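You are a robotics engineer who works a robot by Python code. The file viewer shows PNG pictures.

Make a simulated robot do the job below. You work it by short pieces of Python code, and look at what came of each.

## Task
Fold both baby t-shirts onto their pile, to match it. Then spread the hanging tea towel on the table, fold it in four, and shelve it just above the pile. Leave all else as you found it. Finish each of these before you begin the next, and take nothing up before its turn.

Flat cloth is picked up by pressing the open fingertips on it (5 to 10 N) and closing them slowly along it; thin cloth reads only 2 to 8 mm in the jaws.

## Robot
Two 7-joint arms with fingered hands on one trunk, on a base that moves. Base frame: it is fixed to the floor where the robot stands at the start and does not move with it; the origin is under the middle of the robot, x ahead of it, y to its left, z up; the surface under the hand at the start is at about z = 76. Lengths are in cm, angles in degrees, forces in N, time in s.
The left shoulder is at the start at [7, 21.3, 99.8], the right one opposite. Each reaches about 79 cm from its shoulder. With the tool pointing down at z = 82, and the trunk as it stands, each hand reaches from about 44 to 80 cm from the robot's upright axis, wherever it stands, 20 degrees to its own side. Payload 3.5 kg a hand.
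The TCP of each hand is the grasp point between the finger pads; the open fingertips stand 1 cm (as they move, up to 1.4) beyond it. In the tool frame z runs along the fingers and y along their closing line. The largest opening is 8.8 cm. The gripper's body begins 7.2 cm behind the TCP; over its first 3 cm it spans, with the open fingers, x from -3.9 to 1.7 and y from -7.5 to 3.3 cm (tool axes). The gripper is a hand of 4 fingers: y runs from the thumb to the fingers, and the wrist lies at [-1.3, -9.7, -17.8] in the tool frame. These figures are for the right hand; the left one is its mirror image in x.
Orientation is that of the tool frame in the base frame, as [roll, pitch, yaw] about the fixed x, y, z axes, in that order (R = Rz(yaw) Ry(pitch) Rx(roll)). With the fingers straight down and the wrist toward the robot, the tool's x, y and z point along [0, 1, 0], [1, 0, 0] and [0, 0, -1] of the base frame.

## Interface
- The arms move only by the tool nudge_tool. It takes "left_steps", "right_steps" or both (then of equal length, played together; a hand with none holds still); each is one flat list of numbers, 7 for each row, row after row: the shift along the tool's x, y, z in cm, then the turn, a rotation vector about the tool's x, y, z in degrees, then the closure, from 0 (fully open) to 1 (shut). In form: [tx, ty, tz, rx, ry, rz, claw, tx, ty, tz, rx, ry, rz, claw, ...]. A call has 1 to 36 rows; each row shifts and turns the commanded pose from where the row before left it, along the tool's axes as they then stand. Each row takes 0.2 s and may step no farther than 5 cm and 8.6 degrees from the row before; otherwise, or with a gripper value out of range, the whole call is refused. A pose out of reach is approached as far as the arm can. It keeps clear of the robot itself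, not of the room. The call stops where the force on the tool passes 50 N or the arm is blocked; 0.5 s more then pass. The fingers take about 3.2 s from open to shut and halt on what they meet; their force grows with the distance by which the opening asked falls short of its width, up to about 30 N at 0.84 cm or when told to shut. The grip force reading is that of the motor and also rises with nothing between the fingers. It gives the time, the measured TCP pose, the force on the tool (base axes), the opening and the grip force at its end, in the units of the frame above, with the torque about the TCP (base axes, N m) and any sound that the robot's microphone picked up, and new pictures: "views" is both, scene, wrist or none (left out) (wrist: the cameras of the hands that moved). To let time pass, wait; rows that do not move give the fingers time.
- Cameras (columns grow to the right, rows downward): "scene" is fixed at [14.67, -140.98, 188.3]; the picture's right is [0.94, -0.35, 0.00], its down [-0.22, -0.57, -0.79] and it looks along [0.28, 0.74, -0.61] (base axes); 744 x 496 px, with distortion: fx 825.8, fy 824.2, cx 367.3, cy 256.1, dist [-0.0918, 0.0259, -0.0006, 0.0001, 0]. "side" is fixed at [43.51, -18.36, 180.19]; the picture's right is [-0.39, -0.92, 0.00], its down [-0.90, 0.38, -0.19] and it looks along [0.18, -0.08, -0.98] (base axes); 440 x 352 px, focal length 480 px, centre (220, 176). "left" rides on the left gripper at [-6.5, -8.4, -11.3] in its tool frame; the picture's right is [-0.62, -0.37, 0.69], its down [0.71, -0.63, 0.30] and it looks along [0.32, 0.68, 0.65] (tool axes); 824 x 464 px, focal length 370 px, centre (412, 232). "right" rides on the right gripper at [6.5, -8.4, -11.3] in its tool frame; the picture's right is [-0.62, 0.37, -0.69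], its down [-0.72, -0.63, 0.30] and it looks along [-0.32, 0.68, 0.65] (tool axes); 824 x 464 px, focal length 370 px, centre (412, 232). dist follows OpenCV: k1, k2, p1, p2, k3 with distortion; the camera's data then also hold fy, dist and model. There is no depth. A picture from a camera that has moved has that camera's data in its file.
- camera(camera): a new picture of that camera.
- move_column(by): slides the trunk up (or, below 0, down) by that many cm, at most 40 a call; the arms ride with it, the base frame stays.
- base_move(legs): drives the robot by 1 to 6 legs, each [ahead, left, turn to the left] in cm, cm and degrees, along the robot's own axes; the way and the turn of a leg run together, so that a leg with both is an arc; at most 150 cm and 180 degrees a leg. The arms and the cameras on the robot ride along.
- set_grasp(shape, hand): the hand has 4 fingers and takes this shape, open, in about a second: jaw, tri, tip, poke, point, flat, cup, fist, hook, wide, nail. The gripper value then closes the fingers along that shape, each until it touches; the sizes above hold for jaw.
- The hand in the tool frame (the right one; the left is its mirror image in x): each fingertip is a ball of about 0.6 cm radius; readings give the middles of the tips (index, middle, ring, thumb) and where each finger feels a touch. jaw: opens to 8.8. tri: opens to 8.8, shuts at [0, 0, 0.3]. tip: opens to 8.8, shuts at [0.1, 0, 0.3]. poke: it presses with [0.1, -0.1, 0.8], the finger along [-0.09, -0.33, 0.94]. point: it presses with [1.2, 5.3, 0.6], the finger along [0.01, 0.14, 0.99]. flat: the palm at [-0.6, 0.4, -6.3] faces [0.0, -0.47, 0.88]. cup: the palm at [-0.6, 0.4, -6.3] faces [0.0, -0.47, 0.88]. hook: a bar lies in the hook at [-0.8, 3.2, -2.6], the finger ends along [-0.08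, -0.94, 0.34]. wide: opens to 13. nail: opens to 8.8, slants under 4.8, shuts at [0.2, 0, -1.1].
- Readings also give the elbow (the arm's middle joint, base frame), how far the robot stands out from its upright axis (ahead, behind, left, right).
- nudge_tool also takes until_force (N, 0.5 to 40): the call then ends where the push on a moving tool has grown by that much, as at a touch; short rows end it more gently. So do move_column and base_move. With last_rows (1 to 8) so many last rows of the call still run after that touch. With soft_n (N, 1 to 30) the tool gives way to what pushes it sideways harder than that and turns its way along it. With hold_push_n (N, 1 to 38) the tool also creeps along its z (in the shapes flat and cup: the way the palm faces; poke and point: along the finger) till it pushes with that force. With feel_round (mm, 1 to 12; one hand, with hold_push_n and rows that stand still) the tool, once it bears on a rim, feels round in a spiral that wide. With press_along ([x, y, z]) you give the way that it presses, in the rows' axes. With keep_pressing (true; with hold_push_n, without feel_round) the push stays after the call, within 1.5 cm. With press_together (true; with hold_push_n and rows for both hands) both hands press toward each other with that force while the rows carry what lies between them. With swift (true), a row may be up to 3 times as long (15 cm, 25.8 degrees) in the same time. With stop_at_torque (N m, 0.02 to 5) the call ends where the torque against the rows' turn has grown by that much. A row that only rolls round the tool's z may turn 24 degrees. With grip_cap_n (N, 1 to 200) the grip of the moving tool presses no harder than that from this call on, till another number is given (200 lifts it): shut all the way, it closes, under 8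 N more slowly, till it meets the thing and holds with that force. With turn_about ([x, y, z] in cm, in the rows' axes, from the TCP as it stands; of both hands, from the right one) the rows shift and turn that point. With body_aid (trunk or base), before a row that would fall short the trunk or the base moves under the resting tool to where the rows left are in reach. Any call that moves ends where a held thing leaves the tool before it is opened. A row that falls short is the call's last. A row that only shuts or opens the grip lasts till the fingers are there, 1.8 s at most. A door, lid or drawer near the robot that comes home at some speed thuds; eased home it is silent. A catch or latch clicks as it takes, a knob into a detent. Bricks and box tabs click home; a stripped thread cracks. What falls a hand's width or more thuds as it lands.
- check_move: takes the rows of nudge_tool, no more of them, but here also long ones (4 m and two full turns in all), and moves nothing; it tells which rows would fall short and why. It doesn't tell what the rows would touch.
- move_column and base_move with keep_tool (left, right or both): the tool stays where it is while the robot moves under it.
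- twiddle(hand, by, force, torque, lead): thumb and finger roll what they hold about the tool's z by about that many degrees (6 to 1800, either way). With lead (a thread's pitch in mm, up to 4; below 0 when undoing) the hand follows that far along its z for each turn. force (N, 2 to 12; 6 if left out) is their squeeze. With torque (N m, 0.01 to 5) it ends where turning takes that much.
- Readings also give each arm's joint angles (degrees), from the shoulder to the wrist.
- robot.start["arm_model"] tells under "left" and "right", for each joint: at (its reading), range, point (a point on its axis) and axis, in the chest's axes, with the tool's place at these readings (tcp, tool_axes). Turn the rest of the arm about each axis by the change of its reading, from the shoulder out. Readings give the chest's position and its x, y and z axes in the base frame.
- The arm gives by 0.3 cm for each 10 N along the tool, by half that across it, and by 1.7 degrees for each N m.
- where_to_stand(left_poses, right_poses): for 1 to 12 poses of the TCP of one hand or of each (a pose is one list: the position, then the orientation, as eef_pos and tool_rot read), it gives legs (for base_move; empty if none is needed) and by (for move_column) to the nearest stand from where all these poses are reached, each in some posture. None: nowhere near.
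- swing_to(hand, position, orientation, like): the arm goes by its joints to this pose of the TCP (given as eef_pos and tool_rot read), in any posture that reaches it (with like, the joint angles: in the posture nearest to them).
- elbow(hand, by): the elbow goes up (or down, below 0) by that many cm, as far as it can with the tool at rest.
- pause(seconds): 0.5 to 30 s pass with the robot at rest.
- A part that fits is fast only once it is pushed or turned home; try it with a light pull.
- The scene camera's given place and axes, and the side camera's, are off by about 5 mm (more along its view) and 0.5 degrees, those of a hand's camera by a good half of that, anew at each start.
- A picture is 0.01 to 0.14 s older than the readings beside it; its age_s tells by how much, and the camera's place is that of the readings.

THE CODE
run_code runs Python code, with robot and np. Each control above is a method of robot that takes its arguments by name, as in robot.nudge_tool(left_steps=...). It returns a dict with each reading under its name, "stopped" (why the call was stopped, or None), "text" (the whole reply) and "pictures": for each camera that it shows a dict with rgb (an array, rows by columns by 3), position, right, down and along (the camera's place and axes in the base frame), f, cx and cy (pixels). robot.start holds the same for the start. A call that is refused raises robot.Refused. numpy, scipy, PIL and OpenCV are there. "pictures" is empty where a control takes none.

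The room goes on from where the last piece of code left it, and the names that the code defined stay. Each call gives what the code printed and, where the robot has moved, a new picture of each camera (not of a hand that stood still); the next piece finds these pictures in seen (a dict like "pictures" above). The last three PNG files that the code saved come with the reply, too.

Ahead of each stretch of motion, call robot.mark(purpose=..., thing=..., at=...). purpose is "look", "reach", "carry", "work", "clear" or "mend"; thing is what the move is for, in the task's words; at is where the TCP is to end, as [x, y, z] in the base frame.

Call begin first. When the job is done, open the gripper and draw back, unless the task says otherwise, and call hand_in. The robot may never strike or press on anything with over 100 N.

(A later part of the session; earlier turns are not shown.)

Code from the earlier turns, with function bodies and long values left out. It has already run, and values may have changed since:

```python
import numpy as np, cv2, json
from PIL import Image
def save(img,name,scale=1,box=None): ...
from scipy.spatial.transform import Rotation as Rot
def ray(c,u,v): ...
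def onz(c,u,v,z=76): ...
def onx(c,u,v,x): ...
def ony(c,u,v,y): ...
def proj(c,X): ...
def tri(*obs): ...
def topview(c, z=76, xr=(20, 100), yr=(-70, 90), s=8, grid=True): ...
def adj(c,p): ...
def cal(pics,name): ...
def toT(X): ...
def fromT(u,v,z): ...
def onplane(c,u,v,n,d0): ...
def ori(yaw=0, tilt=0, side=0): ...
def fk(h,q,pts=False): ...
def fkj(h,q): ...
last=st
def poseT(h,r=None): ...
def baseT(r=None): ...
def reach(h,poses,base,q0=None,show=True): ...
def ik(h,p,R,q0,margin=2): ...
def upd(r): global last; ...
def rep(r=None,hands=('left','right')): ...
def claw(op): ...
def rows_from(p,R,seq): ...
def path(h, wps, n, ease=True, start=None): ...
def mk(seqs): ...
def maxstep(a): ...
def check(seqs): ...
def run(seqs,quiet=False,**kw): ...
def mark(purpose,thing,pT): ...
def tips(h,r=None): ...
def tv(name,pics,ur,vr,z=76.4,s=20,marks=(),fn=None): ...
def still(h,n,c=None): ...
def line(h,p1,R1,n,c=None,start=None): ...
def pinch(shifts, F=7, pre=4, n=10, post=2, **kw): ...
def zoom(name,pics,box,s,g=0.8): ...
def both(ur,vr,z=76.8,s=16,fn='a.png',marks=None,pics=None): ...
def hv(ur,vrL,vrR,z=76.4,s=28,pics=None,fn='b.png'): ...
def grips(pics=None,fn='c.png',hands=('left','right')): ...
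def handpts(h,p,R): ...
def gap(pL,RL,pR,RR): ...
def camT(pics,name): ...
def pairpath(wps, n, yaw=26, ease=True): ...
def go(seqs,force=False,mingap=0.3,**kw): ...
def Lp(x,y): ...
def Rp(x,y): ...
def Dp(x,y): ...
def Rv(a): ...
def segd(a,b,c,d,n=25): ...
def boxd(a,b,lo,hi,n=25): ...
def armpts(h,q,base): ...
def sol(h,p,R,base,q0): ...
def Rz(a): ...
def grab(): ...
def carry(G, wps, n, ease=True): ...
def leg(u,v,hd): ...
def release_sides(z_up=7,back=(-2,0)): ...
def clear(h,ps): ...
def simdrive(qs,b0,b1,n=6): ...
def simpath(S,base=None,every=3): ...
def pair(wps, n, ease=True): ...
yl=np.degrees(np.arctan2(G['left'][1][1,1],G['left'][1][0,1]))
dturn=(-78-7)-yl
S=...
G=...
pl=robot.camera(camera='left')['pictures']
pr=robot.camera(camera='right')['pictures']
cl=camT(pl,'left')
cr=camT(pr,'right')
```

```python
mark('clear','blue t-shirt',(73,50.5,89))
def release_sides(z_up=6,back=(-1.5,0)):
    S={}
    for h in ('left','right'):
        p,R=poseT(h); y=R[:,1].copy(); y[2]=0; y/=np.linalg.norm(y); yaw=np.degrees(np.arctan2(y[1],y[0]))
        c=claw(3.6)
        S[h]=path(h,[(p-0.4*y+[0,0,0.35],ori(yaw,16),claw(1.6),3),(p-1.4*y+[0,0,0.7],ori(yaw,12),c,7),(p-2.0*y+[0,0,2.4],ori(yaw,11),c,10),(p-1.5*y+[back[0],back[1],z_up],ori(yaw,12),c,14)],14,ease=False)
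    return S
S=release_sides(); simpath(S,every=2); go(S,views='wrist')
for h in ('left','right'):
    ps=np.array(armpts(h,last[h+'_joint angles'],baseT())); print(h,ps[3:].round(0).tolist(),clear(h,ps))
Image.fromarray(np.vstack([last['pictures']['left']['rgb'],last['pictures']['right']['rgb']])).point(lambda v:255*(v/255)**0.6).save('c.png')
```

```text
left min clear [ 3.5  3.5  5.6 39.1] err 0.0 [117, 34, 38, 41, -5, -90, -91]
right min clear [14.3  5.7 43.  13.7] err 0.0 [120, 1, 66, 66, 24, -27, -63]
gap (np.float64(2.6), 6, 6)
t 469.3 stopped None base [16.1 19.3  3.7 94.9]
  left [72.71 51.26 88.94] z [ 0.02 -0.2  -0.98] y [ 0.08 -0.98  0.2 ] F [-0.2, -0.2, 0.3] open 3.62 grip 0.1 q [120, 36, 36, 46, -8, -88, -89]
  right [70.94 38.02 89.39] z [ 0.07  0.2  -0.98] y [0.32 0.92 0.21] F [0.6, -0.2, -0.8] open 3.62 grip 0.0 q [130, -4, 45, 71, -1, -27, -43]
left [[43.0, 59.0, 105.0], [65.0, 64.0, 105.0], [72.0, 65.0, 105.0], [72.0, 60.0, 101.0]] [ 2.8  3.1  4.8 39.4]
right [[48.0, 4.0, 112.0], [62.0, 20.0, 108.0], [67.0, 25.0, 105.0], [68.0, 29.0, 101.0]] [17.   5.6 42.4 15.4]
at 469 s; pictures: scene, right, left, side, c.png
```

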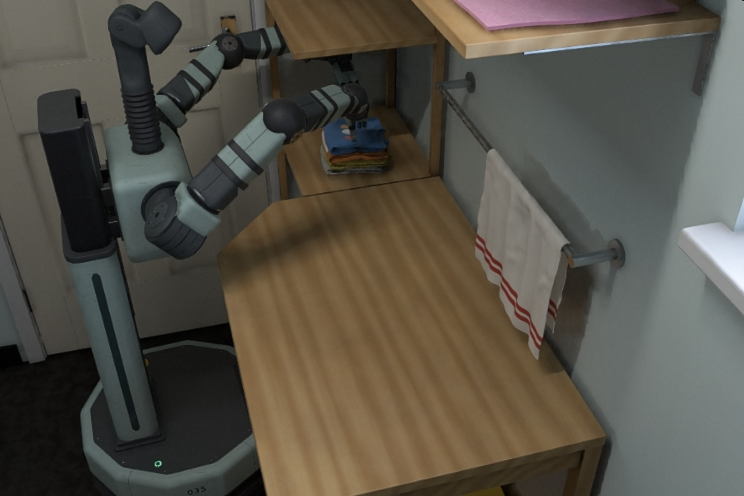

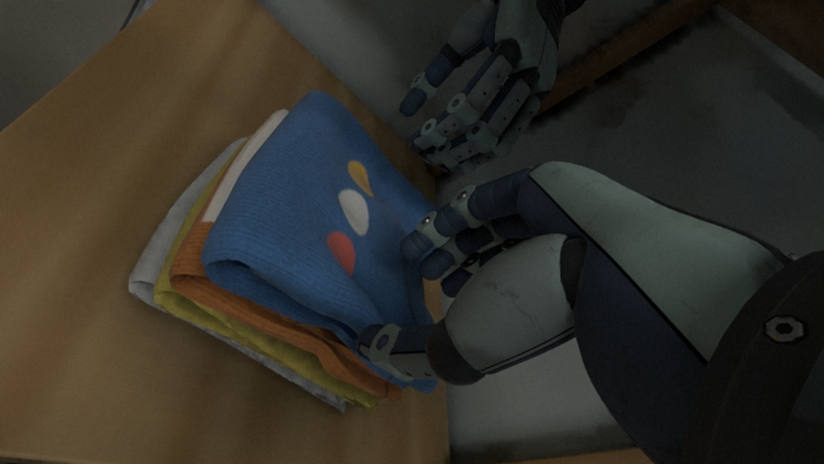

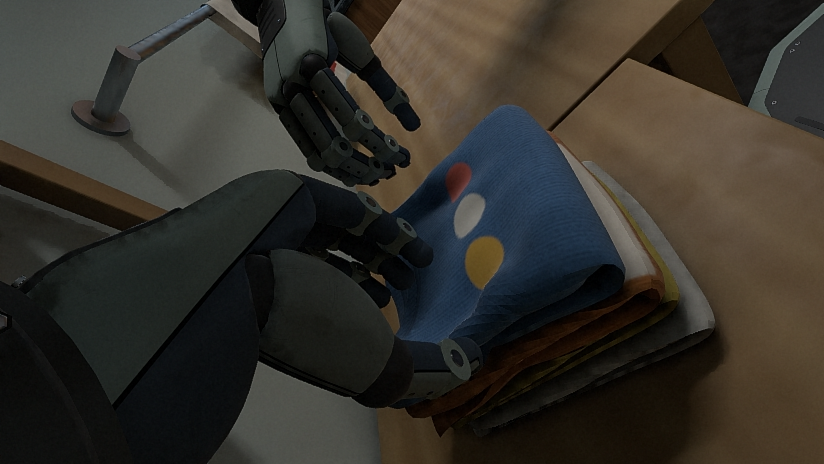

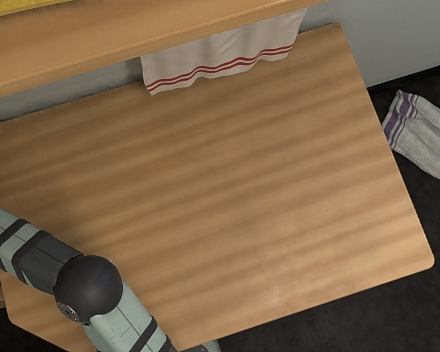

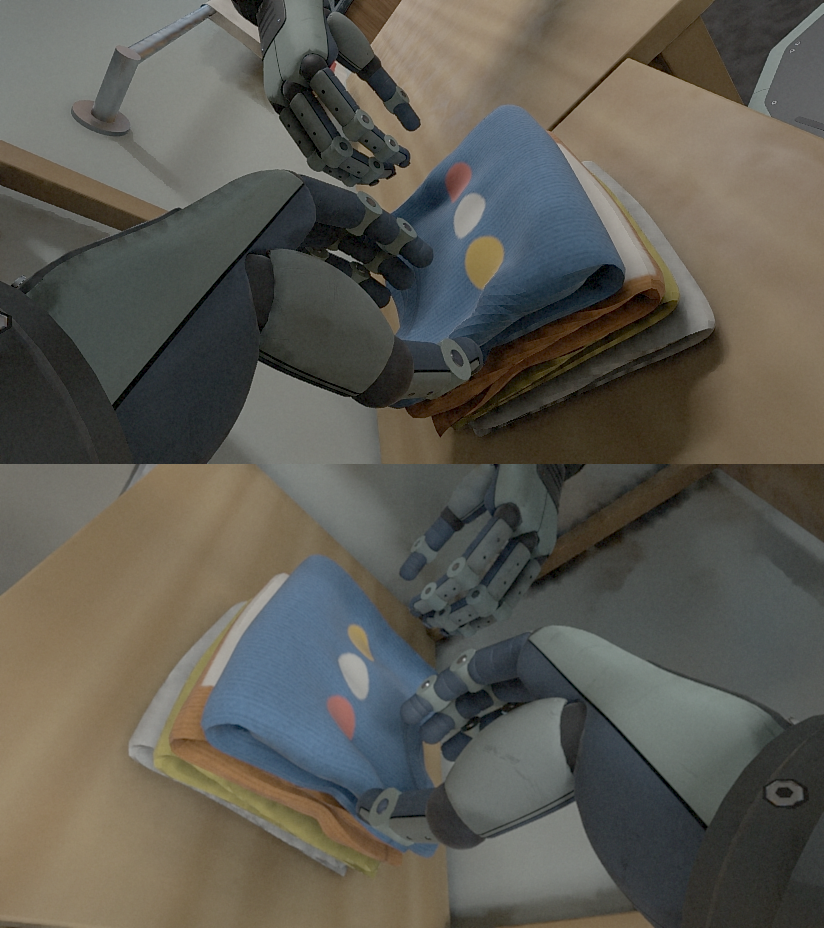

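```python
cL=camT(seen,'left'); cR=camT(seen,'right'); cS=camT(seen,'scene')
for nm,a,b in [('red',(458,182),(341,253)),('white',(470,215),(354,212)),('yellow',(484,262),(360,178)),('fold R top',(515,105),(222,228)),('fold L top',(590,235),(315,93))]:
    print(nm,tri((cL,*a),(cR,*b)))
zoom('scene',seen,(305,105,405,185),11,0.7).save('a.png')
Image.fromarray(np.hstack([tv('left',seen,(60,88),(34,58),84,22),tv('right',seen,(60,88),(32,56),84,22)])).point(lambda v:255*(v/255)**0.6).save('b.png')
```

```text
red (array([70.4, 41.5, 85.7]), [0.23, 0.23])
white (array([70.8, 44.7, 85.6]), [0.15, 0.15])
yellow (array([71.2, 48.1, 85.4]), [0.27, 0.27])
fold R top (array([64.8, 39.5, 85.4]), [0.25, 0.25])
fold L top (array([66.4, 51.3, 86. ]), [0.26, 0.26])
at 469 s; pictures: a.png, b.png
```

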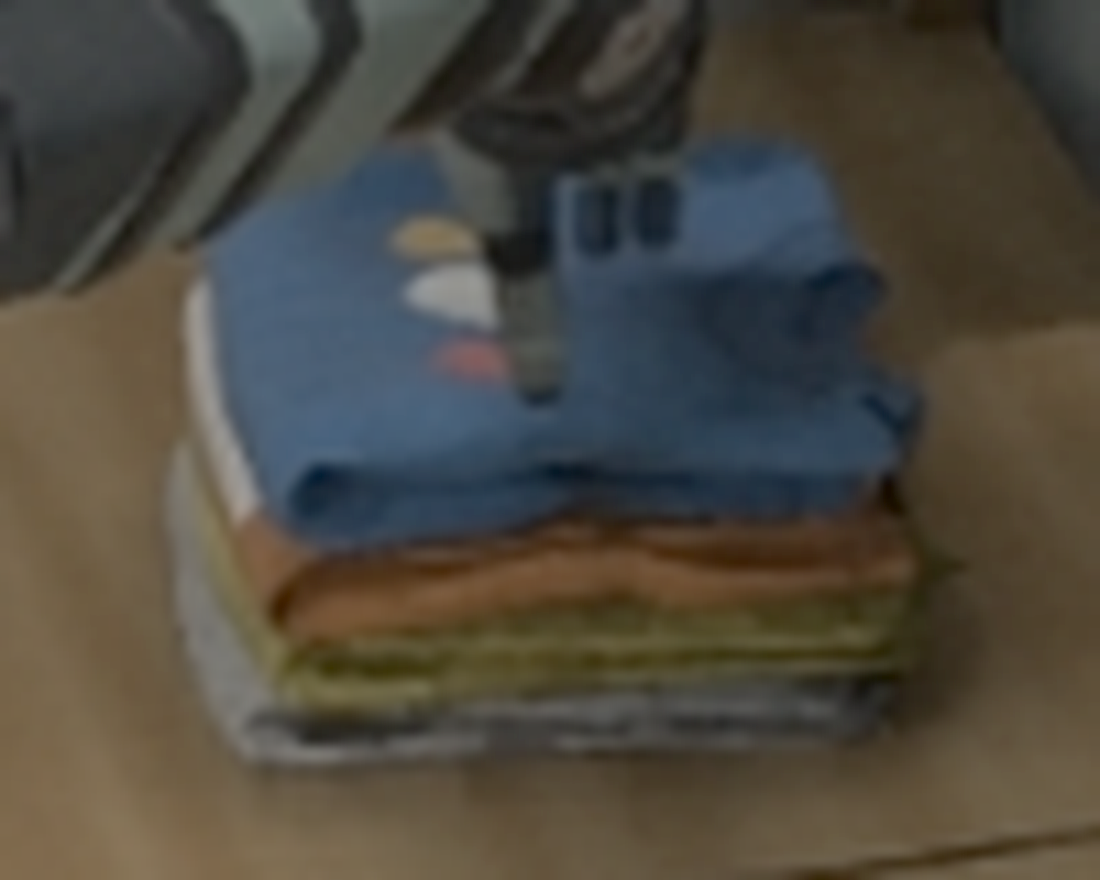

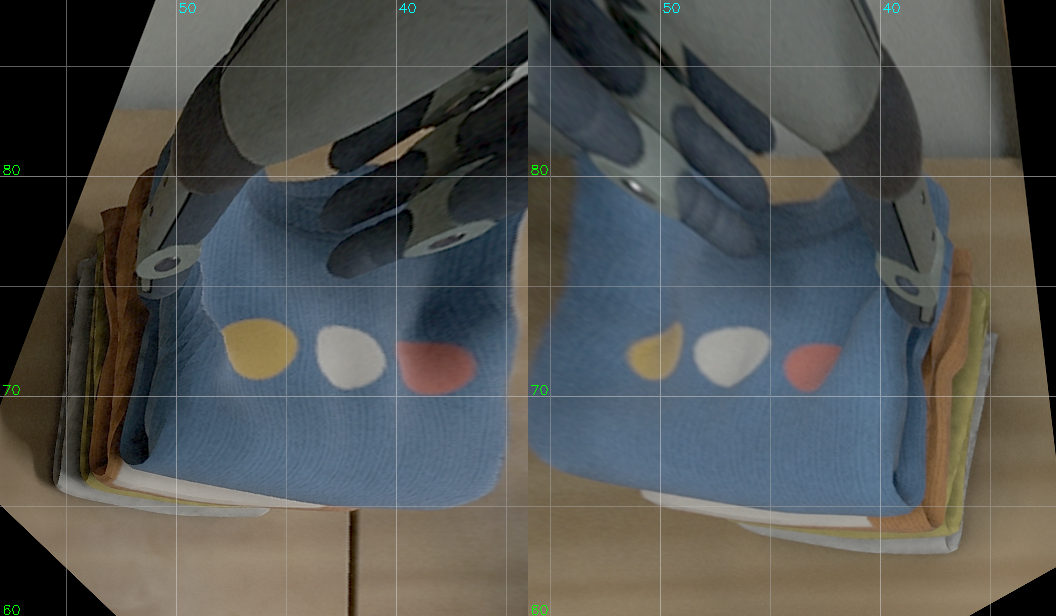

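```python
qs={h:last[h+'_joint angles'] for h in ('left','right')}; b=baseT(); simdrive(qs,b,(14.5,-28.3,0,b[3]),7)
mark('reach','tea towel',(85.3,-13.5,85))
upd(robot.base_move(legs=[leg(14.5,-28.3,0)])); rep()
zoom('scene',last['pictures'],(305,105,405,185),11,0.7).save('a.png')
zoom('scene',last['pictures'],(450,130,610,380),4,0.8).save('b.png')
```

```text
[16. 19.  4. 95.] [[2.8, 3.1, 4.8, 39.4], [17.0, 5.6, 42.4, 15.4]]
[16. 11.  3. 95.] [[11.0, 3.1, 13.0, 31.4], [19.1, 11.3, 49.7, 14.1]]
[16.  3.  2. 95.] [[15.5, 3.1, 21.2, 23.7], [23.8, 18.1, 57.4, 14.2]]
[15. -4.  2. 95.] [[12.5, 3.1, 29.3, 16.6], [30.0, 25.8, 65.2, 14.4]]
[ 15. -12.   1.  95.] [[12.4, 3.3, 37.5, 11.2], [37.1, 33.8, 73.2, 14.5]]
[ 15. -20.   1.  95.] [[14.2, 7.8, 45.7, 8.7], [44.6, 42.0, 81.3, 14.7]]
[ 14. -28.   0.  95.] [[19.3, 15.1, 53.9, 8.3], [52.4, 50.3, 89.4, 14.9]]
t 472.3 stopped None base [ 14.9 -28.6   0.1  94.9]
  left [73.17 -0.22 88.82] z [ 0.   -0.2  -0.98] y [ 0.02 -0.98  0.2 ] F [-0.2, 0.1, -0.1] open 3.62 grip 0.1 q [119, 36, 36, 45, -8, -89, -89]
  right [ 70.52 -13.25  89.33] z [ 0.08  0.19 -0.98] y [0.38 0.9  0.21] F [0.5, 0.0, -0.7] open 3.62 grip 0.1 q [130, -4, 45, 71, -1, -27, -43]
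at 472 s; pictures: scene, right, left, side, a.png, b.png
```

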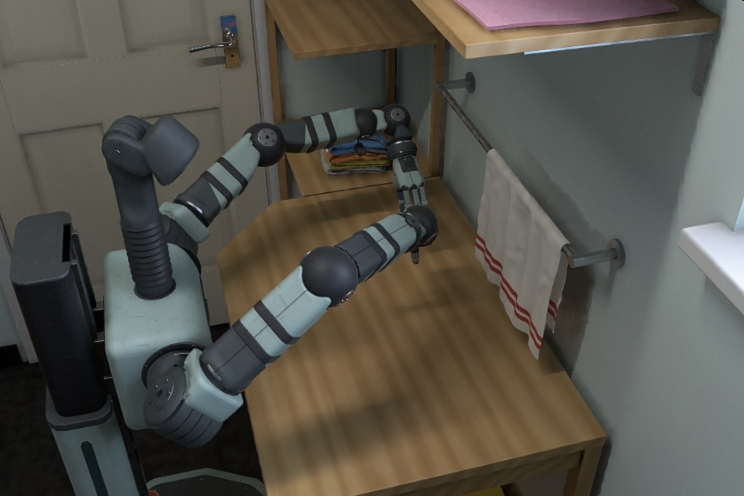

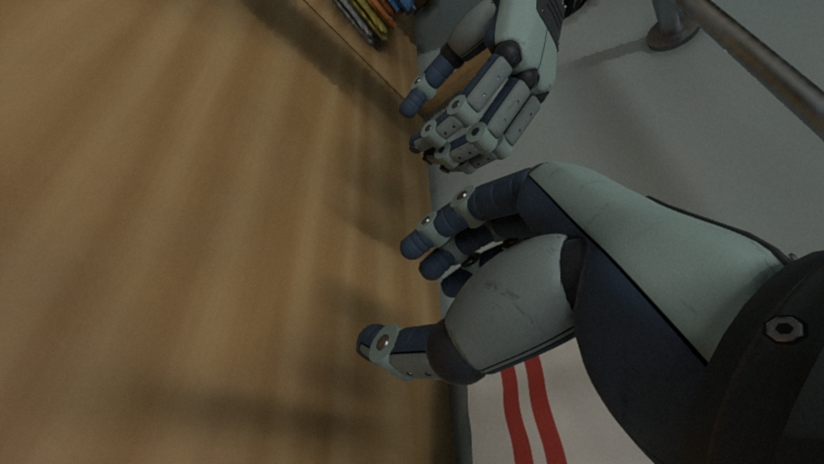

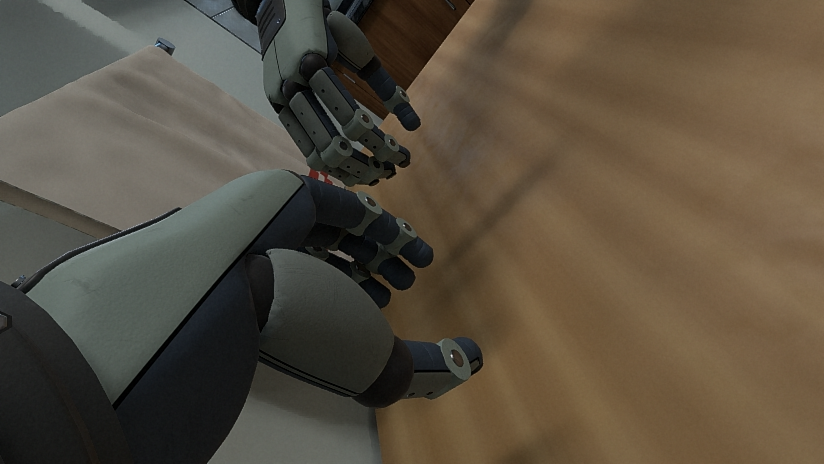

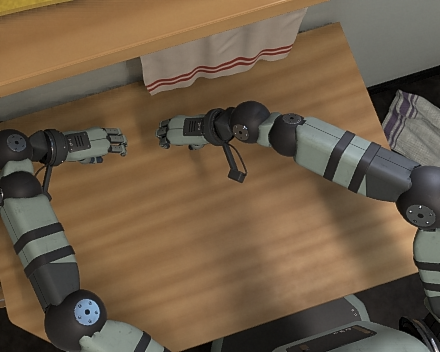

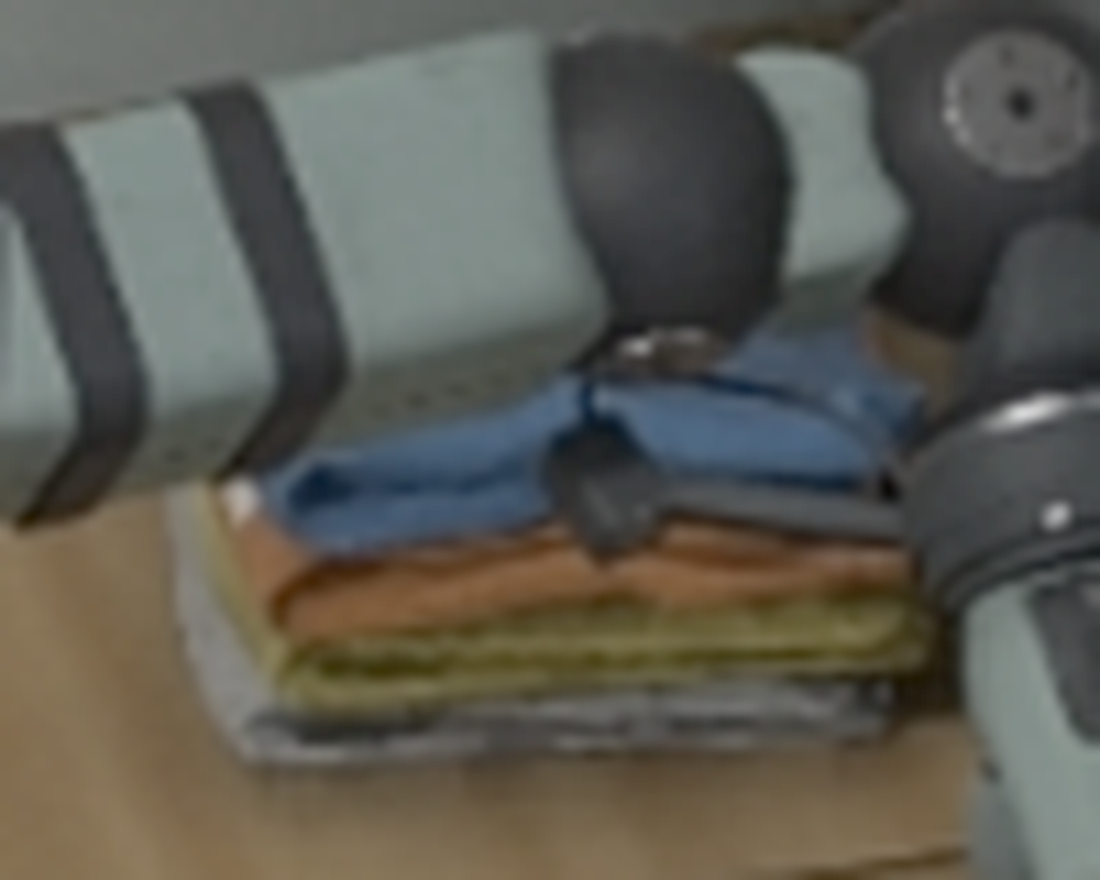

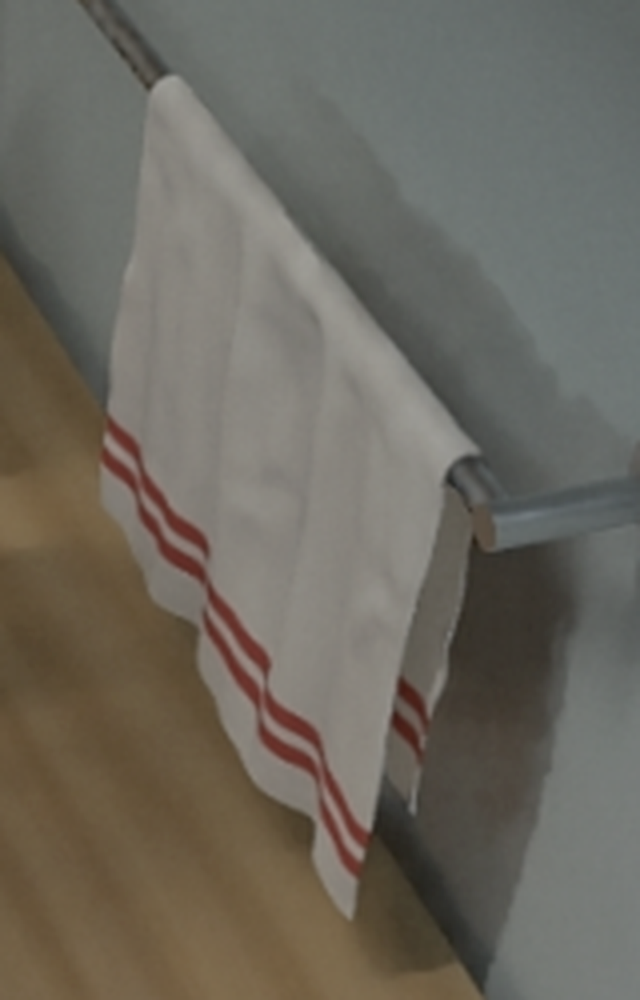

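```python
cD=camT(seen,'side'); cS=camT(seen,'scene')
zoom('side',seen,(130,0,320,110),6,0.8).save('a.png')
print('BL',tri((cD,151.5,95),(cS,475.2,254.5))); print('BR',tri((cD,290,53),(cS,538,359.5)))
print('back BR',onx(cS,553,333,87.5).round(1),'top R',onx(cS,567.5,244,86.3).round(1),'top L',onx(cS,493,149,86.3).round(1))
def Rx(a): return Rot.from_euler('x',a,degrees=True).as_matrix()
def sidepose(h,beta=35,gam=15,pitch=0):
    s=1 if h=='left' else -1
    return Rv(pitch)@Rz(s*gam)@Rx(-s*(90-beta))@ori(0)
for h,v,z in (('left',-13.5,85),('right',-40.5,83.6)):
    R=sidepose(h); print(h,R.round(2).T)
    for beta,gam in ((35,15),(45,15),(45,25),(55,10)):
        R=sidepose(h,beta,gam)
        q,e,ps=sol(h,(85.4,v,z),R,baseT(),[110,25,45,60,10,-40,-60]); print(beta,gam,round(e,1),q.round(0),ps[3].round(0),ps[5].round(0),clear(h,ps))
```

```text
BL (array([ 85.1, -11.3,  83.2]), [0.04, 0.04])
BR (array([ 85.5, -42.9,  82.2]), [0.2, 0.2])
back BR [ 87.5 -42.8  88.1] top R [ 86.3 -44.2 109.2] top L [ 86.3 -12.  109. ]
left [[-0.15  0.55 -0.82]
 [ 0.97  0.26  0.  ]
 [ 0.21 -0.79 -0.57]]
35 15 0.0 [106.  39.  64.  72.  15.  -8.  -9.] [ 46.  10. 100.] [72. -1. 94.] [31.7 22.  54.  13.9]
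45 15 0.0 [111.  34.  61.  70.  24.  -8. -10.] [ 46.   7. 103.] [73. -3. 97.] [33.1 22.5 56.1 12. ]
45 25 0.0 [113.  34.  60.  76.  29.   4.  -1.] [ 46.   7. 104.] [71. -5. 97.] [35.5 22.4 56.3 12.8]
55 10 0.0 [114.  28.  57.  63.  29. -15. -16.] [ 47.   5. 105.] [74. -4. 99.] [33.5 24.1 58.9  9.8]
right [[ 0.15  0.55  0.82]
 [ 0.97 -0.26  0.  ]
 [ 0.21  0.79 -0.57]]
35 15 0.0 [104.  37.  65.  73.  15.  -4.  -8.] [ 46. -65. 100.] [ 72. -53.  93.] [ 77.4  80.5 113.9  15.2]
45 15 0.0 [109.  32.  62.  71.  23.  -5.  -8.] [ 47. -63. 102.] [ 73. -51.  95.] [ 76.   78.7 113.9  13.2]
45 25 0.0 [111.  31.  62.  77.  29.   7.   1.] [ 47. -63. 103.] [ 71. -49.  95.] [ 74.6  77.1 113.9  13.9]
55 10 0.0 [112.  26.  58.  64.  29. -12. -14.] [ 48. -60. 104.] [ 74. -50.  97.] [ 75.   77.5 113.9  10.8]
at 472 s; pictures: a.png
```

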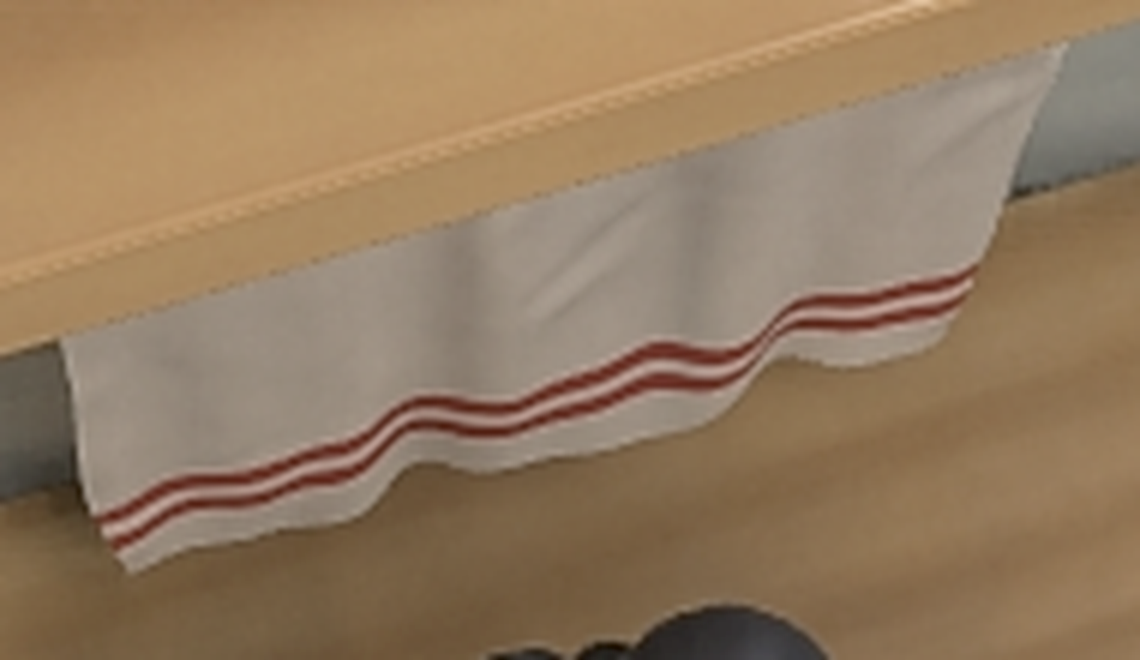

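```python
P0={}
for c in ['scene','side','left','right']:
    P0.update(robot.camera(camera=c)['pictures'])
Image.fromarray(P0['scene']['rgb']).resize((1488,992),Image.LANCZOS).save('a.png')
Image.fromarray(np.vstack([P0['left']['rgb'],P0['right']['rgb']])).save('b.png')
Image.fromarray(P0['side']['rgb']).resize((1100,880),Image.LANCZOS).save('c.png')
print(baseT(),poseT('left'),poseT('right'),last['left_joint angles'],last['right_joint angles'])
```

```text
[ 1.49209204e+01 -2.86104637e+01  7.00000000e-02  9.49300000e+01] (array([73.16953354, -0.22036732, 88.82      ]), array([[ 0.99978999,  0.02034427,  0.0024675 ],
       [ 0.0204189 , -0.97865602, -0.2044883 ],
       [-0.00174533,  0.20449574, -0.9788659 ]])) (array([ 70.52496373, -13.24833917,  89.33      ]), array([[-0.92098013,  0.3807582 ,  0.08257598],
       [ 0.38960563,  0.90099726,  0.1908177 ],
       [-0.00174533,  0.20791137, -0.97814611]])) [119.4, 36.3, 35.6, 45.3, -7.9, -88.6, -89.1] [130.3, -3.9, 44.9, 71.0, -0.9, -27.4, -42.9]
at 472 s; pictures: a.png, b.png, c.png
```

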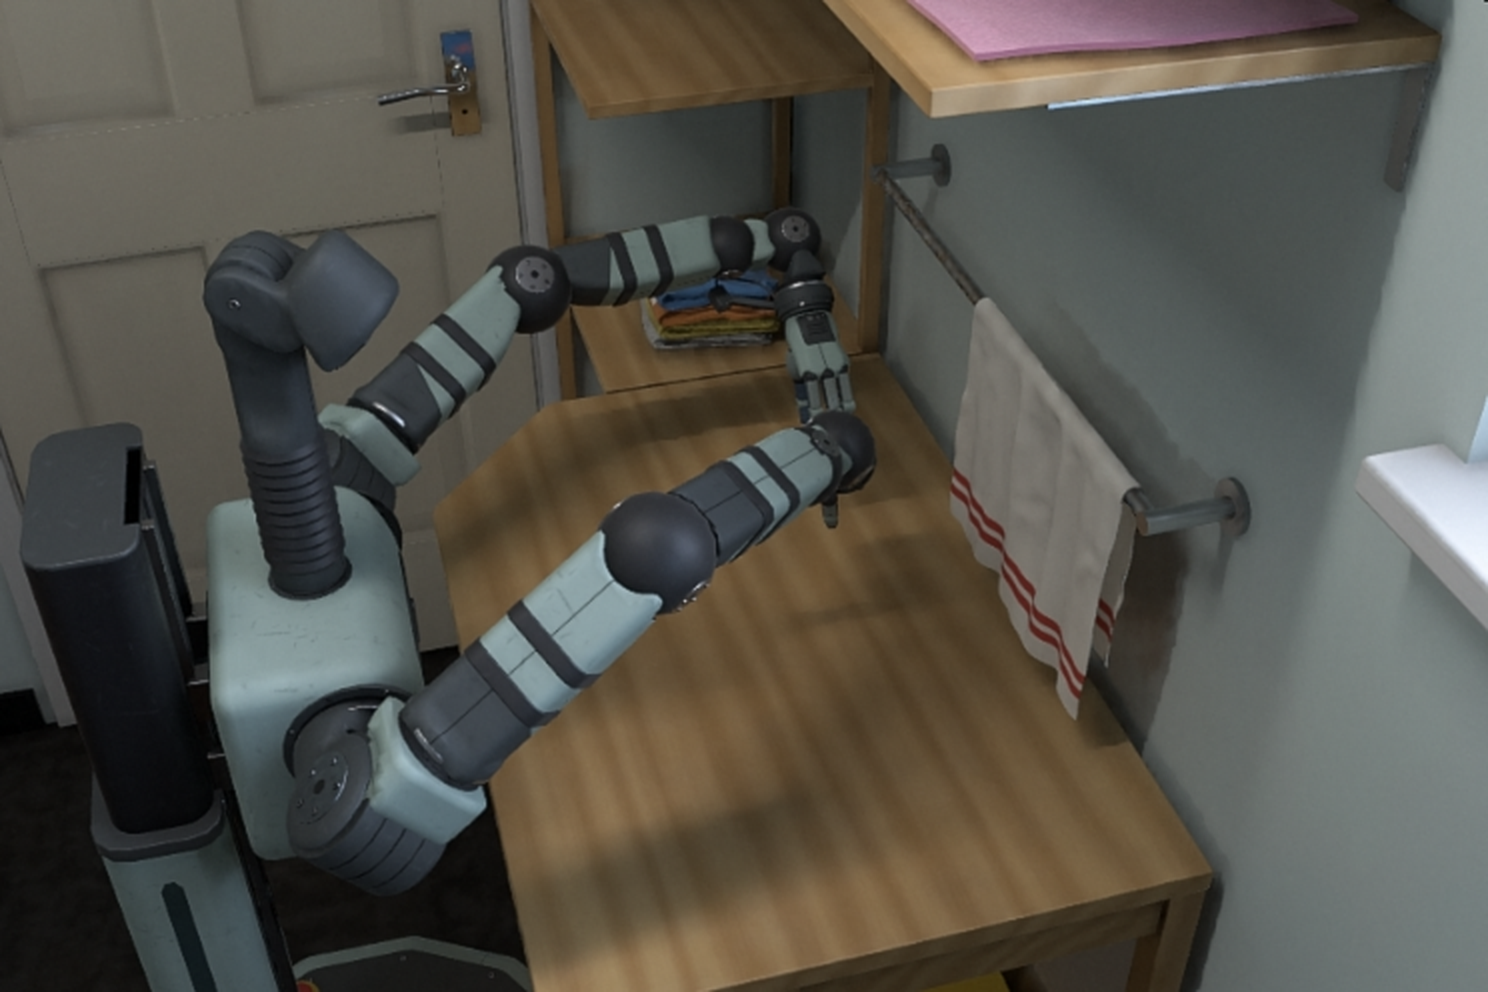

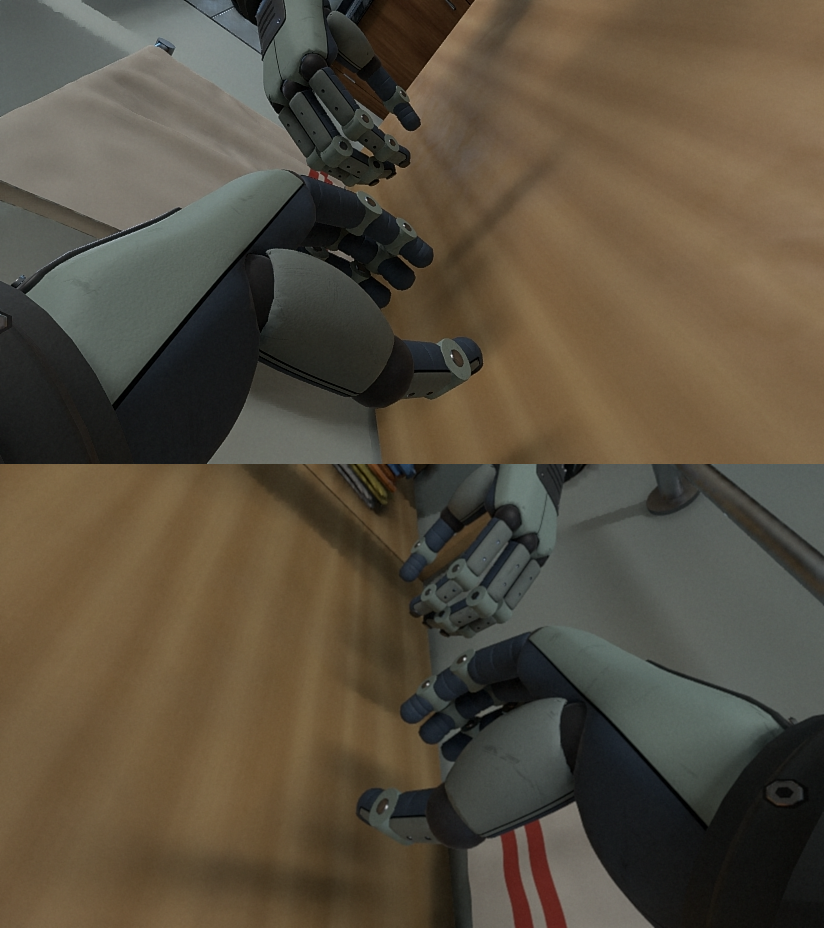

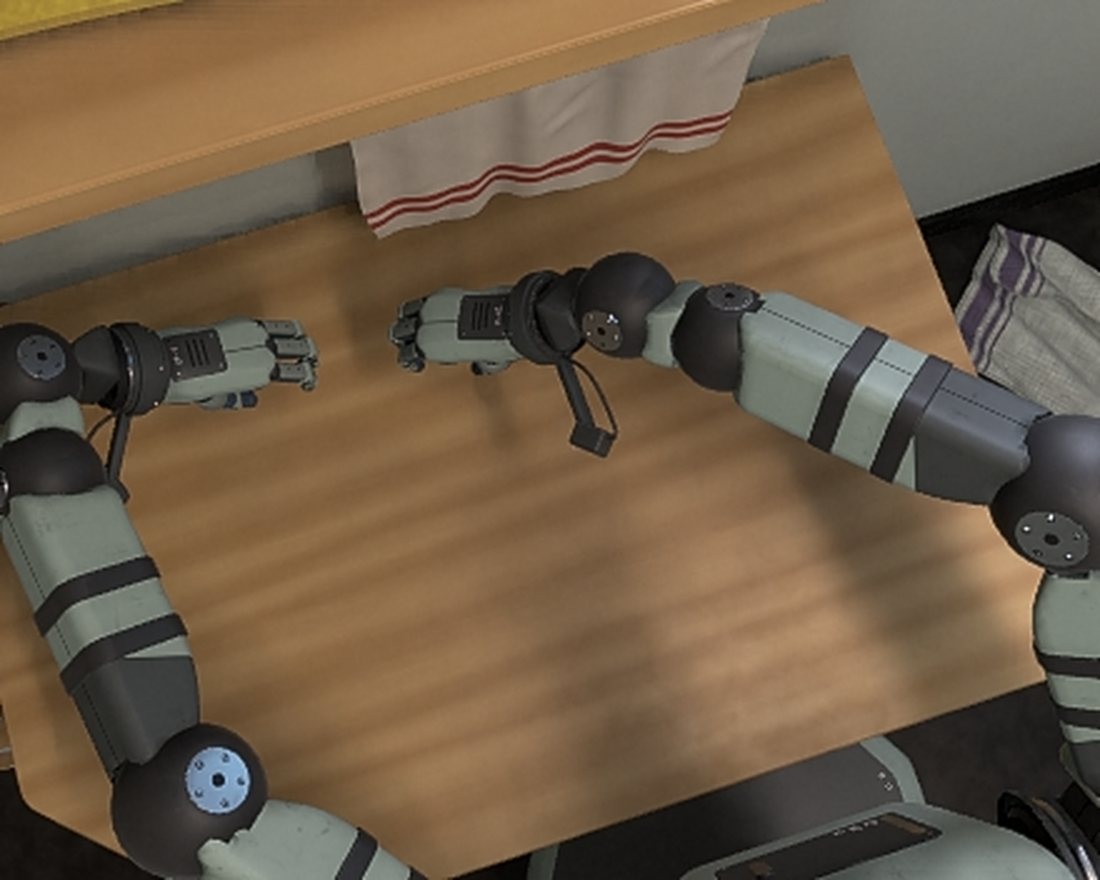

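```python
m=robot.start['arm_model']
print([ (j['range']) for j in m['left']['joints']] if 'joints' in m['left'] else m['left'])
print(last['text'])
vc=-27.1
def tw(u,z,pitch,beta=35,gam=15,hs=13.7):
    return {'left':((u,vc+hs,z),sidepose('left',beta,gam,pitch)),'right':((u,vc-hs,z),sidepose('right',beta,gam,pitch))}
for ch in (95,105,112):
  print('chest',ch)
  for h in ('left',):
    q=np.array(last[h+'_joint angles'])
    for (u,z,pt,bu) in [(85.4,89,0,14.9),(85.4,85,0,14.9),(70,95,-20,14.9),(55,115,-30,14.9),(46,127,-30,14.9),(46,127,-30,5),(65,127,-20,5),(84,127,0,5),(84,127,-15,10),(84,127,-20,15),(70,112,-25,5),(60,102,-30,5),(48,90,-35,5),(36,79,-40,5),(36,79,-40,0),(36,79,-40,-5)]:
        p,R=tw(u,z,pt)[h]
        q,e,ps=sol(h,p,R,(bu,-28.6,0,ch),q)
        print(h[0],(u,z,pt,bu),'e %.1f'%e,q.round(0).astype(int).tolist(),'el',ps[3].round(0),'wr',ps[5].round(0))
```

```text
{'at': [149.72, -8.82, 47.69, 59.75, 58.7, -41.59, -18.24], 'range': [[-66.0, 170.0], [-23.0, 147.0], [-147.0, 147.0], [2.0, 144.0], [-84.0, 84.0], [-115.0, 115.0], [-172.0, 172.0]], 'point': [[6.74, 14.67, 0.01], [6.74, 21.42, 0.01], [11.14, 20.07, 7.57], [22.9, 14.81, 23.97], [38.97, -0.2, 27.96], [45.88, 1.24, 26.42], [49.22, 1.2, 22.04]], 'axis': [[0.0, -1.0, 0.0013], [-0.8648, 0.0007, 0.5021], [-0.4961, 0.1522, -0.8548], [0.6914, 0.6648, -0.2829], [0.1639, 0.237, 0.9576], [0.2421, -0.9507, 0.1938], [-0.6065, 0.0077, 0.7951]], 'slides': [False, False, False, False, False, False, False], 'tcp': [55.67, -0.16, 8.7], 'tool_axes': [[0.0071, 1.0, -0.0043], [1.0, -0.0071, 0.0059], [0.0059, -0.0043, -1.0]]}
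time_s: 472.3
left_eef_pos: [72.84, -6.94, 88.82]
left_tool_rot: [168.2, 0.1, -4.1]
left_ft_force: [-0.2, 0.1, -0.1]
left_torque: [-0.01, -0.03, 0.02]
left_opening: 3.62
left_grasp_force: 0.1
left_shape: jaw
left_fingertips: [[-0.5, 2.48, 0.26], [0.78, 2.44, 0.27], [2.42, 2.37, -0.05], [-0.08, -2.54, 0.21]]
left_joint angles: [119.4, 36.3, 35.6, 45.3, -7.9, -88.6, -89.1]
left_elbow: [45.09, 4.62, 105.1]
right_eef_pos: [69.01, -19.67, 89.33]
right_tool_rot: [168.0, 0.1, 151.8]
right_ft_force: [0.5, 0.0, -0.7]
right_torque: [0.05, 0.05, 0.03]
right_opening: 3.62
right_grasp_force: 0.1
right_shape: jaw
right_fingertips: [[0.48, 2.4, 0.24], [-0.95, 2.42, 0.29], [-2.29, 2.34, -0.03], [0.04, -2.56, 0.24]]
right_joint angles: [130.3, -3.9, 44.9, 71.0, -0.9, -27.4, -42.9]
right_elbow: [40.99, -49.89, 112.29]
trunk travel left (down, up): [-51.3, 32.7]
robot x, y, heading: [12.23, -29.86, -5.2]
stands out: [63.0, 26.0, 47.0, 27.0]
chest position: [12.5, -29.72, 94.93]
chest axes: [[0.9957, -0.0924, -0.0042], [0.0924, 0.9957, -0.0026], [0.0044, 0.0022, 1.0]]
stops so far: 1
chest 95
l (85.4, 89, 0, 14.9) e 0.0 [113, 38, 60, 72, 16, -11, -4] el [ 45.   9. 103.] wr [72. -1. 98.]
l (85.4, 85, 0, 14.9) e 0.0 [108, 39, 60, 73, 12, -8, -6] el [ 46.   9. 101.] wr [72. -1. 94.]
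l (70, 95, -20, 14.9) e 0.0 [134, 51, 65, 99, 47, -19, 12] el [ 37.  14. 108.] wr [ 61.  -1. 108.]
l (55, 115, -30, 14.9) e 0.0 [168, 40, 62, 86, 74, -56, 15] el [ 28.  10. 119.] wr [ 48.  -1. 130.]
l (46, 127, -30, 14.9) e 5.9 [168, 46, 86, 81, 82, -56, 21] el [ 27.  12. 117.] wr [ 39.   1. 135.]
l (46, 127, -30, 5) e 0.0 [168, 4, 12, 38, 62, -110, -2] el [ 21.  -6. 123.] wr [ 39.  -1. 142.]
l (65, 127, -20, 5) e 3.0 [141, 8, 27, 11, 0, -86, 50] el [ 32.  -4. 116.] wr [ 53.  -1. 137.]
l (84, 127, 0, 5) e 10.3 [127, 6, 29, 11, 0, -41, 40] el [ 37.  -6. 111.] wr [ 62.  -4. 127.]
l (84, 127, -15, 10) e 9.7 [132, 7, 27, 11, 0, -57, 48] el [ 40.  -5. 113.] wr [ 64.  -3. 130.]
l (84, 127, -20, 15) e 7.7 [135, 7, 27, 11, 0, -69, 50] el [ 44.  -5. 114.] wr [ 67.  -2. 133.]
l (70, 112, -25, 5) e 0.0 [129, 10, 27, 16, -1, -83, 45] el [ 36.  -3. 111.] wr [ 62.  -1. 126.]
l (60, 102, -30, 5) e 0.0 [157, 28, 25, 86, 13, -49, 36] el [ 25.   6. 118.] wr [ 53.  -1. 117.]
l (48, 90, -35, 5) e 0.0 [156, 56, 41, 123, 42, -26, 29] el [ 21.  16. 111.] wr [ 42.  -1. 105.]
l (36, 79, -40, 5) e 2.6 [58, 73, 145, 142, 79, -16, 24] el [22. 20. 91.] wr [35. -0. 95.]
l (36, 79, -40, 0) e 0.0 [82, 74, 116, 139, 70, -8, 26] el [18. 20. 95.] wr [32. -1. 95.]
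l (36, 79, -40, -5) e 0.0 [94, 68, 99, 127, 66, -8, 20] el [15. 19. 96.] wr [32. -1. 95.]
chest 105
l (85.4, 89, 0, 14.9) e 0.0 [99, 39, 61, 71, 7, -6, -10] el [ 46.   9. 108.] wr [72. -1. 98.]
l (85.4, 85, 0, 14.9) e 0.0 [94, 37, 61, 68, 3, -5, -11] el [ 47.   9. 105.] wr [72. -1. 94.]
l (70, 95, -20, 14.9) e 0.0 [121, 55, 64, 106, 39, -7, 8] el [ 38.  16. 114.] wr [ 61.  -1. 108.]
l (55, 115, -30, 14.9) e 0.0 [155, 56, 76, 110, 71, -39, 26] el [ 30.  16. 122.] wr [ 48.  -1. 130.]
l (46, 127, -30, 14.9) e 2.3 [168, 52, 83, 100, 82, -54, 26] el [ 26.  14. 125.] wr [ 39.  -0. 139.]
l (46, 127, -30, 5) e 0.0 [168, 34, 59, 77, 76, -60, 9] el [ 19.   7. 130.] wr [ 39.  -1. 142.]
l (65, 127, -20, 5) e 0.0 [145, 13, 38, 34, 40, -72, 12] el [ 30.  -2. 128.] wr [ 56.  -1. 140.]
l (84, 127, 0, 5) e 6.1 [121, 7, 32, 11, 0, -45, 33] el [ 38.  -5. 118.] wr [ 65.  -3. 131.]
l (84, 127, -15, 10) e 5.4 [125, 7, 29, 11, 0, -62, 42] el [ 42.  -5. 120.] wr [ 68.  -2. 135.]
l (84, 127, -20, 15) e 3.3 [128, 8, 28, 11, 0, -74, 45] el [ 46.  -4. 121.] wr [ 71.  -2. 138.]
l (70, 112, -25, 5) e 0.0 [138, 19, 24, 57, 0, -55, 40] el [ 32.   1. 124.] wr [ 62.  -1. 126.]
l (60, 102, -30, 5) e 0.0 [151, 31, 21, 97, 8, -34, 34] el [ 27.   7. 126.] wr [ 53.  -1. 117.]
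l (48, 90, -35, 5) e 0.0 [152, 48, 19, 127, 19, -11, 25] el [ 24.  14. 122.] wr [ 42.  -1. 105.]
l (36, 79, -40, 5) e 1.0 [113, 79, 49, 142, 41, 8, 10] el [ 20.  21. 106.] wr [33. -1. 94.]
l (36, 79, -40, 0) e 0.0 [111, 71, 52, 135, 39, 7, 12] el [ 18.  20. 108.] wr [32. -1. 95.]
l (36, 79, -40, -5) e 0.0 [109, 64, 54, 124, 37, 1, 11] el [ 16.  18. 108.] wr [32. -1. 95.]
chest 112
l (85.4, 89, 0, 14.9) e 0.0 [89, 37, 64, 66, 2, -5, -15] el [ 47.   8. 110.] wr [72. -1. 98.]
l (85.4, 85, 0, 14.9) e 0.0 [83, 34, 64, 60, -3, -6, -16] el [ 47.   7. 108.] wr [72. -1. 94.]
l (70, 95, -20, 14.9) e 0.0 [109, 57, 65, 106, 33, 0, 2] el [ 39.  16. 117.] wr [ 61.  -1. 108.]
l (55, 115, -30, 14.9) e 0.0 [145, 63, 79, 122, 67, -30, 29] el [ 31.  18. 124.] wr [ 48.  -1. 130.]
l (46, 127, -30, 14.9) e 0.0 [167, 57, 83, 114, 81, -51, 31] el [ 26.  16. 130.] wr [ 39.  -1. 142.]
l (46, 127, -30, 5) e 0.0 [160, 48, 70, 97, 72, -47, 20] el [ 20.  13. 132.] wr [ 39.  -1. 142.]
l (65, 127, -20, 5) e 0.0 [143, 26, 55, 57, 51, -49, 5] el [ 30.   4. 133.] wr [ 56.  -1. 140.]
l (84, 127, 0, 5) e 3.8 [116, 8, 35, 11, 0, -46, 28] el [ 39.  -5. 123.] wr [ 67.  -3. 133.]
l (84, 127, -15, 10) e 3.0 [120, 8, 30, 11, 0, -63, 38] el [ 43.  -5. 125.] wr [ 70.  -2. 137.]
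l (84, 127, -20, 15) e 0.7 [123, 9, 29, 12, 0, -76, 41] el [ 48.  -4. 126.] wr [ 74.  -1. 140.]
l (70, 112, -25, 5) e 0.0 [136, 22, 24, 67, 1, -44, 36] el [ 33.   3. 130.] wr [ 62.  -1. 126.]
l (60, 102, -30, 5) e 0.0 [144, 33, 19, 101, 5, -24, 30] el [ 29.   8. 131.] wr [ 53.  -1. 117.]
l (48, 90, -35, 5) e 0.0 [140, 43, 12, 126, 5, -2, 20] el [ 28.  13. 127.] wr [ 42.  -1. 105.]
l (36, 79, -40, 5) e 0.0 [119, 53, 7, 137, -3, 18, 1] el [ 29.  16. 118.] wr [32. -1. 95.]
l (36, 79, -40, 0) e 0.0 [118, 47, 12, 128, -2, 11, 8] el [ 26.  14. 119.] wr [32. -1. 95.]
l (36, 79, -40, -5) e 0.0 [116, 43, 17, 118, 0, 4, 13] el [ 23.  12. 119.] wr [32. -1. 95.]
at 472 s; pictures: none, as the robot has not moved
```

```python
cs=camT(P0,'scene'); cd=camT(P0,'side')
# window sill
for px in [(1362,465),(1370,458),(1447,446),(1460,464),(1358,492)]:
    print(px,[onx(cs,px[0]/2,px[1]/2,x).round(1).tolist() for x in (93.3,86,82)])
a=zoom('scene',P0,(460,200,580,380),6); b=zoom('side',P0,(125,0,320,110),5.5)
a.save('a.png'); b.save('b.png')
def tw(u,z,pitch,beta=30,gam=15,hs=13.7,vc=-27.1):
    return {'left':(np.array((u,vc+hs,z)),sidepose('left',beta,gam,pitch)),'right':(np.array((u,vc-hs,z)),sidepose('right',beta,gam,pitch))}
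RL=sidepose('left',30,12,0); RR=sidepose('right',30,12,0)
print(RL.round(2),RR.round(2))
```

```text
(1362, 465) [[93.3, -61.4, 122.3], [86.0, -70.0, 129.6], [82.0, -74.7, 133.6]]
(1370, 458) [[93.3, -62.0, 123.3], [86.0, -70.5, 130.5], [82.0, -75.2, 134.5]]
(1447, 446) [[93.3, -68.7, 128.8], [86.0, -76.5, 135.5], [82.0, -80.8, 139.1]]
(1460, 464) [[93.3, -70.3, 128.5], [86.0, -77.9, 135.2], [82.0, -82.1, 138.8]]
(1358, 492) [[93.3, -61.8, 120.2], [86.0, -70.3, 127.7], [82.0, -75.0, 131.9]]
[[-0.1   0.98  0.18]
 [ 0.49  0.21 -0.85]
 [-0.87  0.   -0.5 ]] [[ 0.1   0.98  0.18]
 [ 0.49 -0.21  0.85]
 [ 0.87  0.   -0.5 ]]
at 472 s; pictures: a.png, b.png
```

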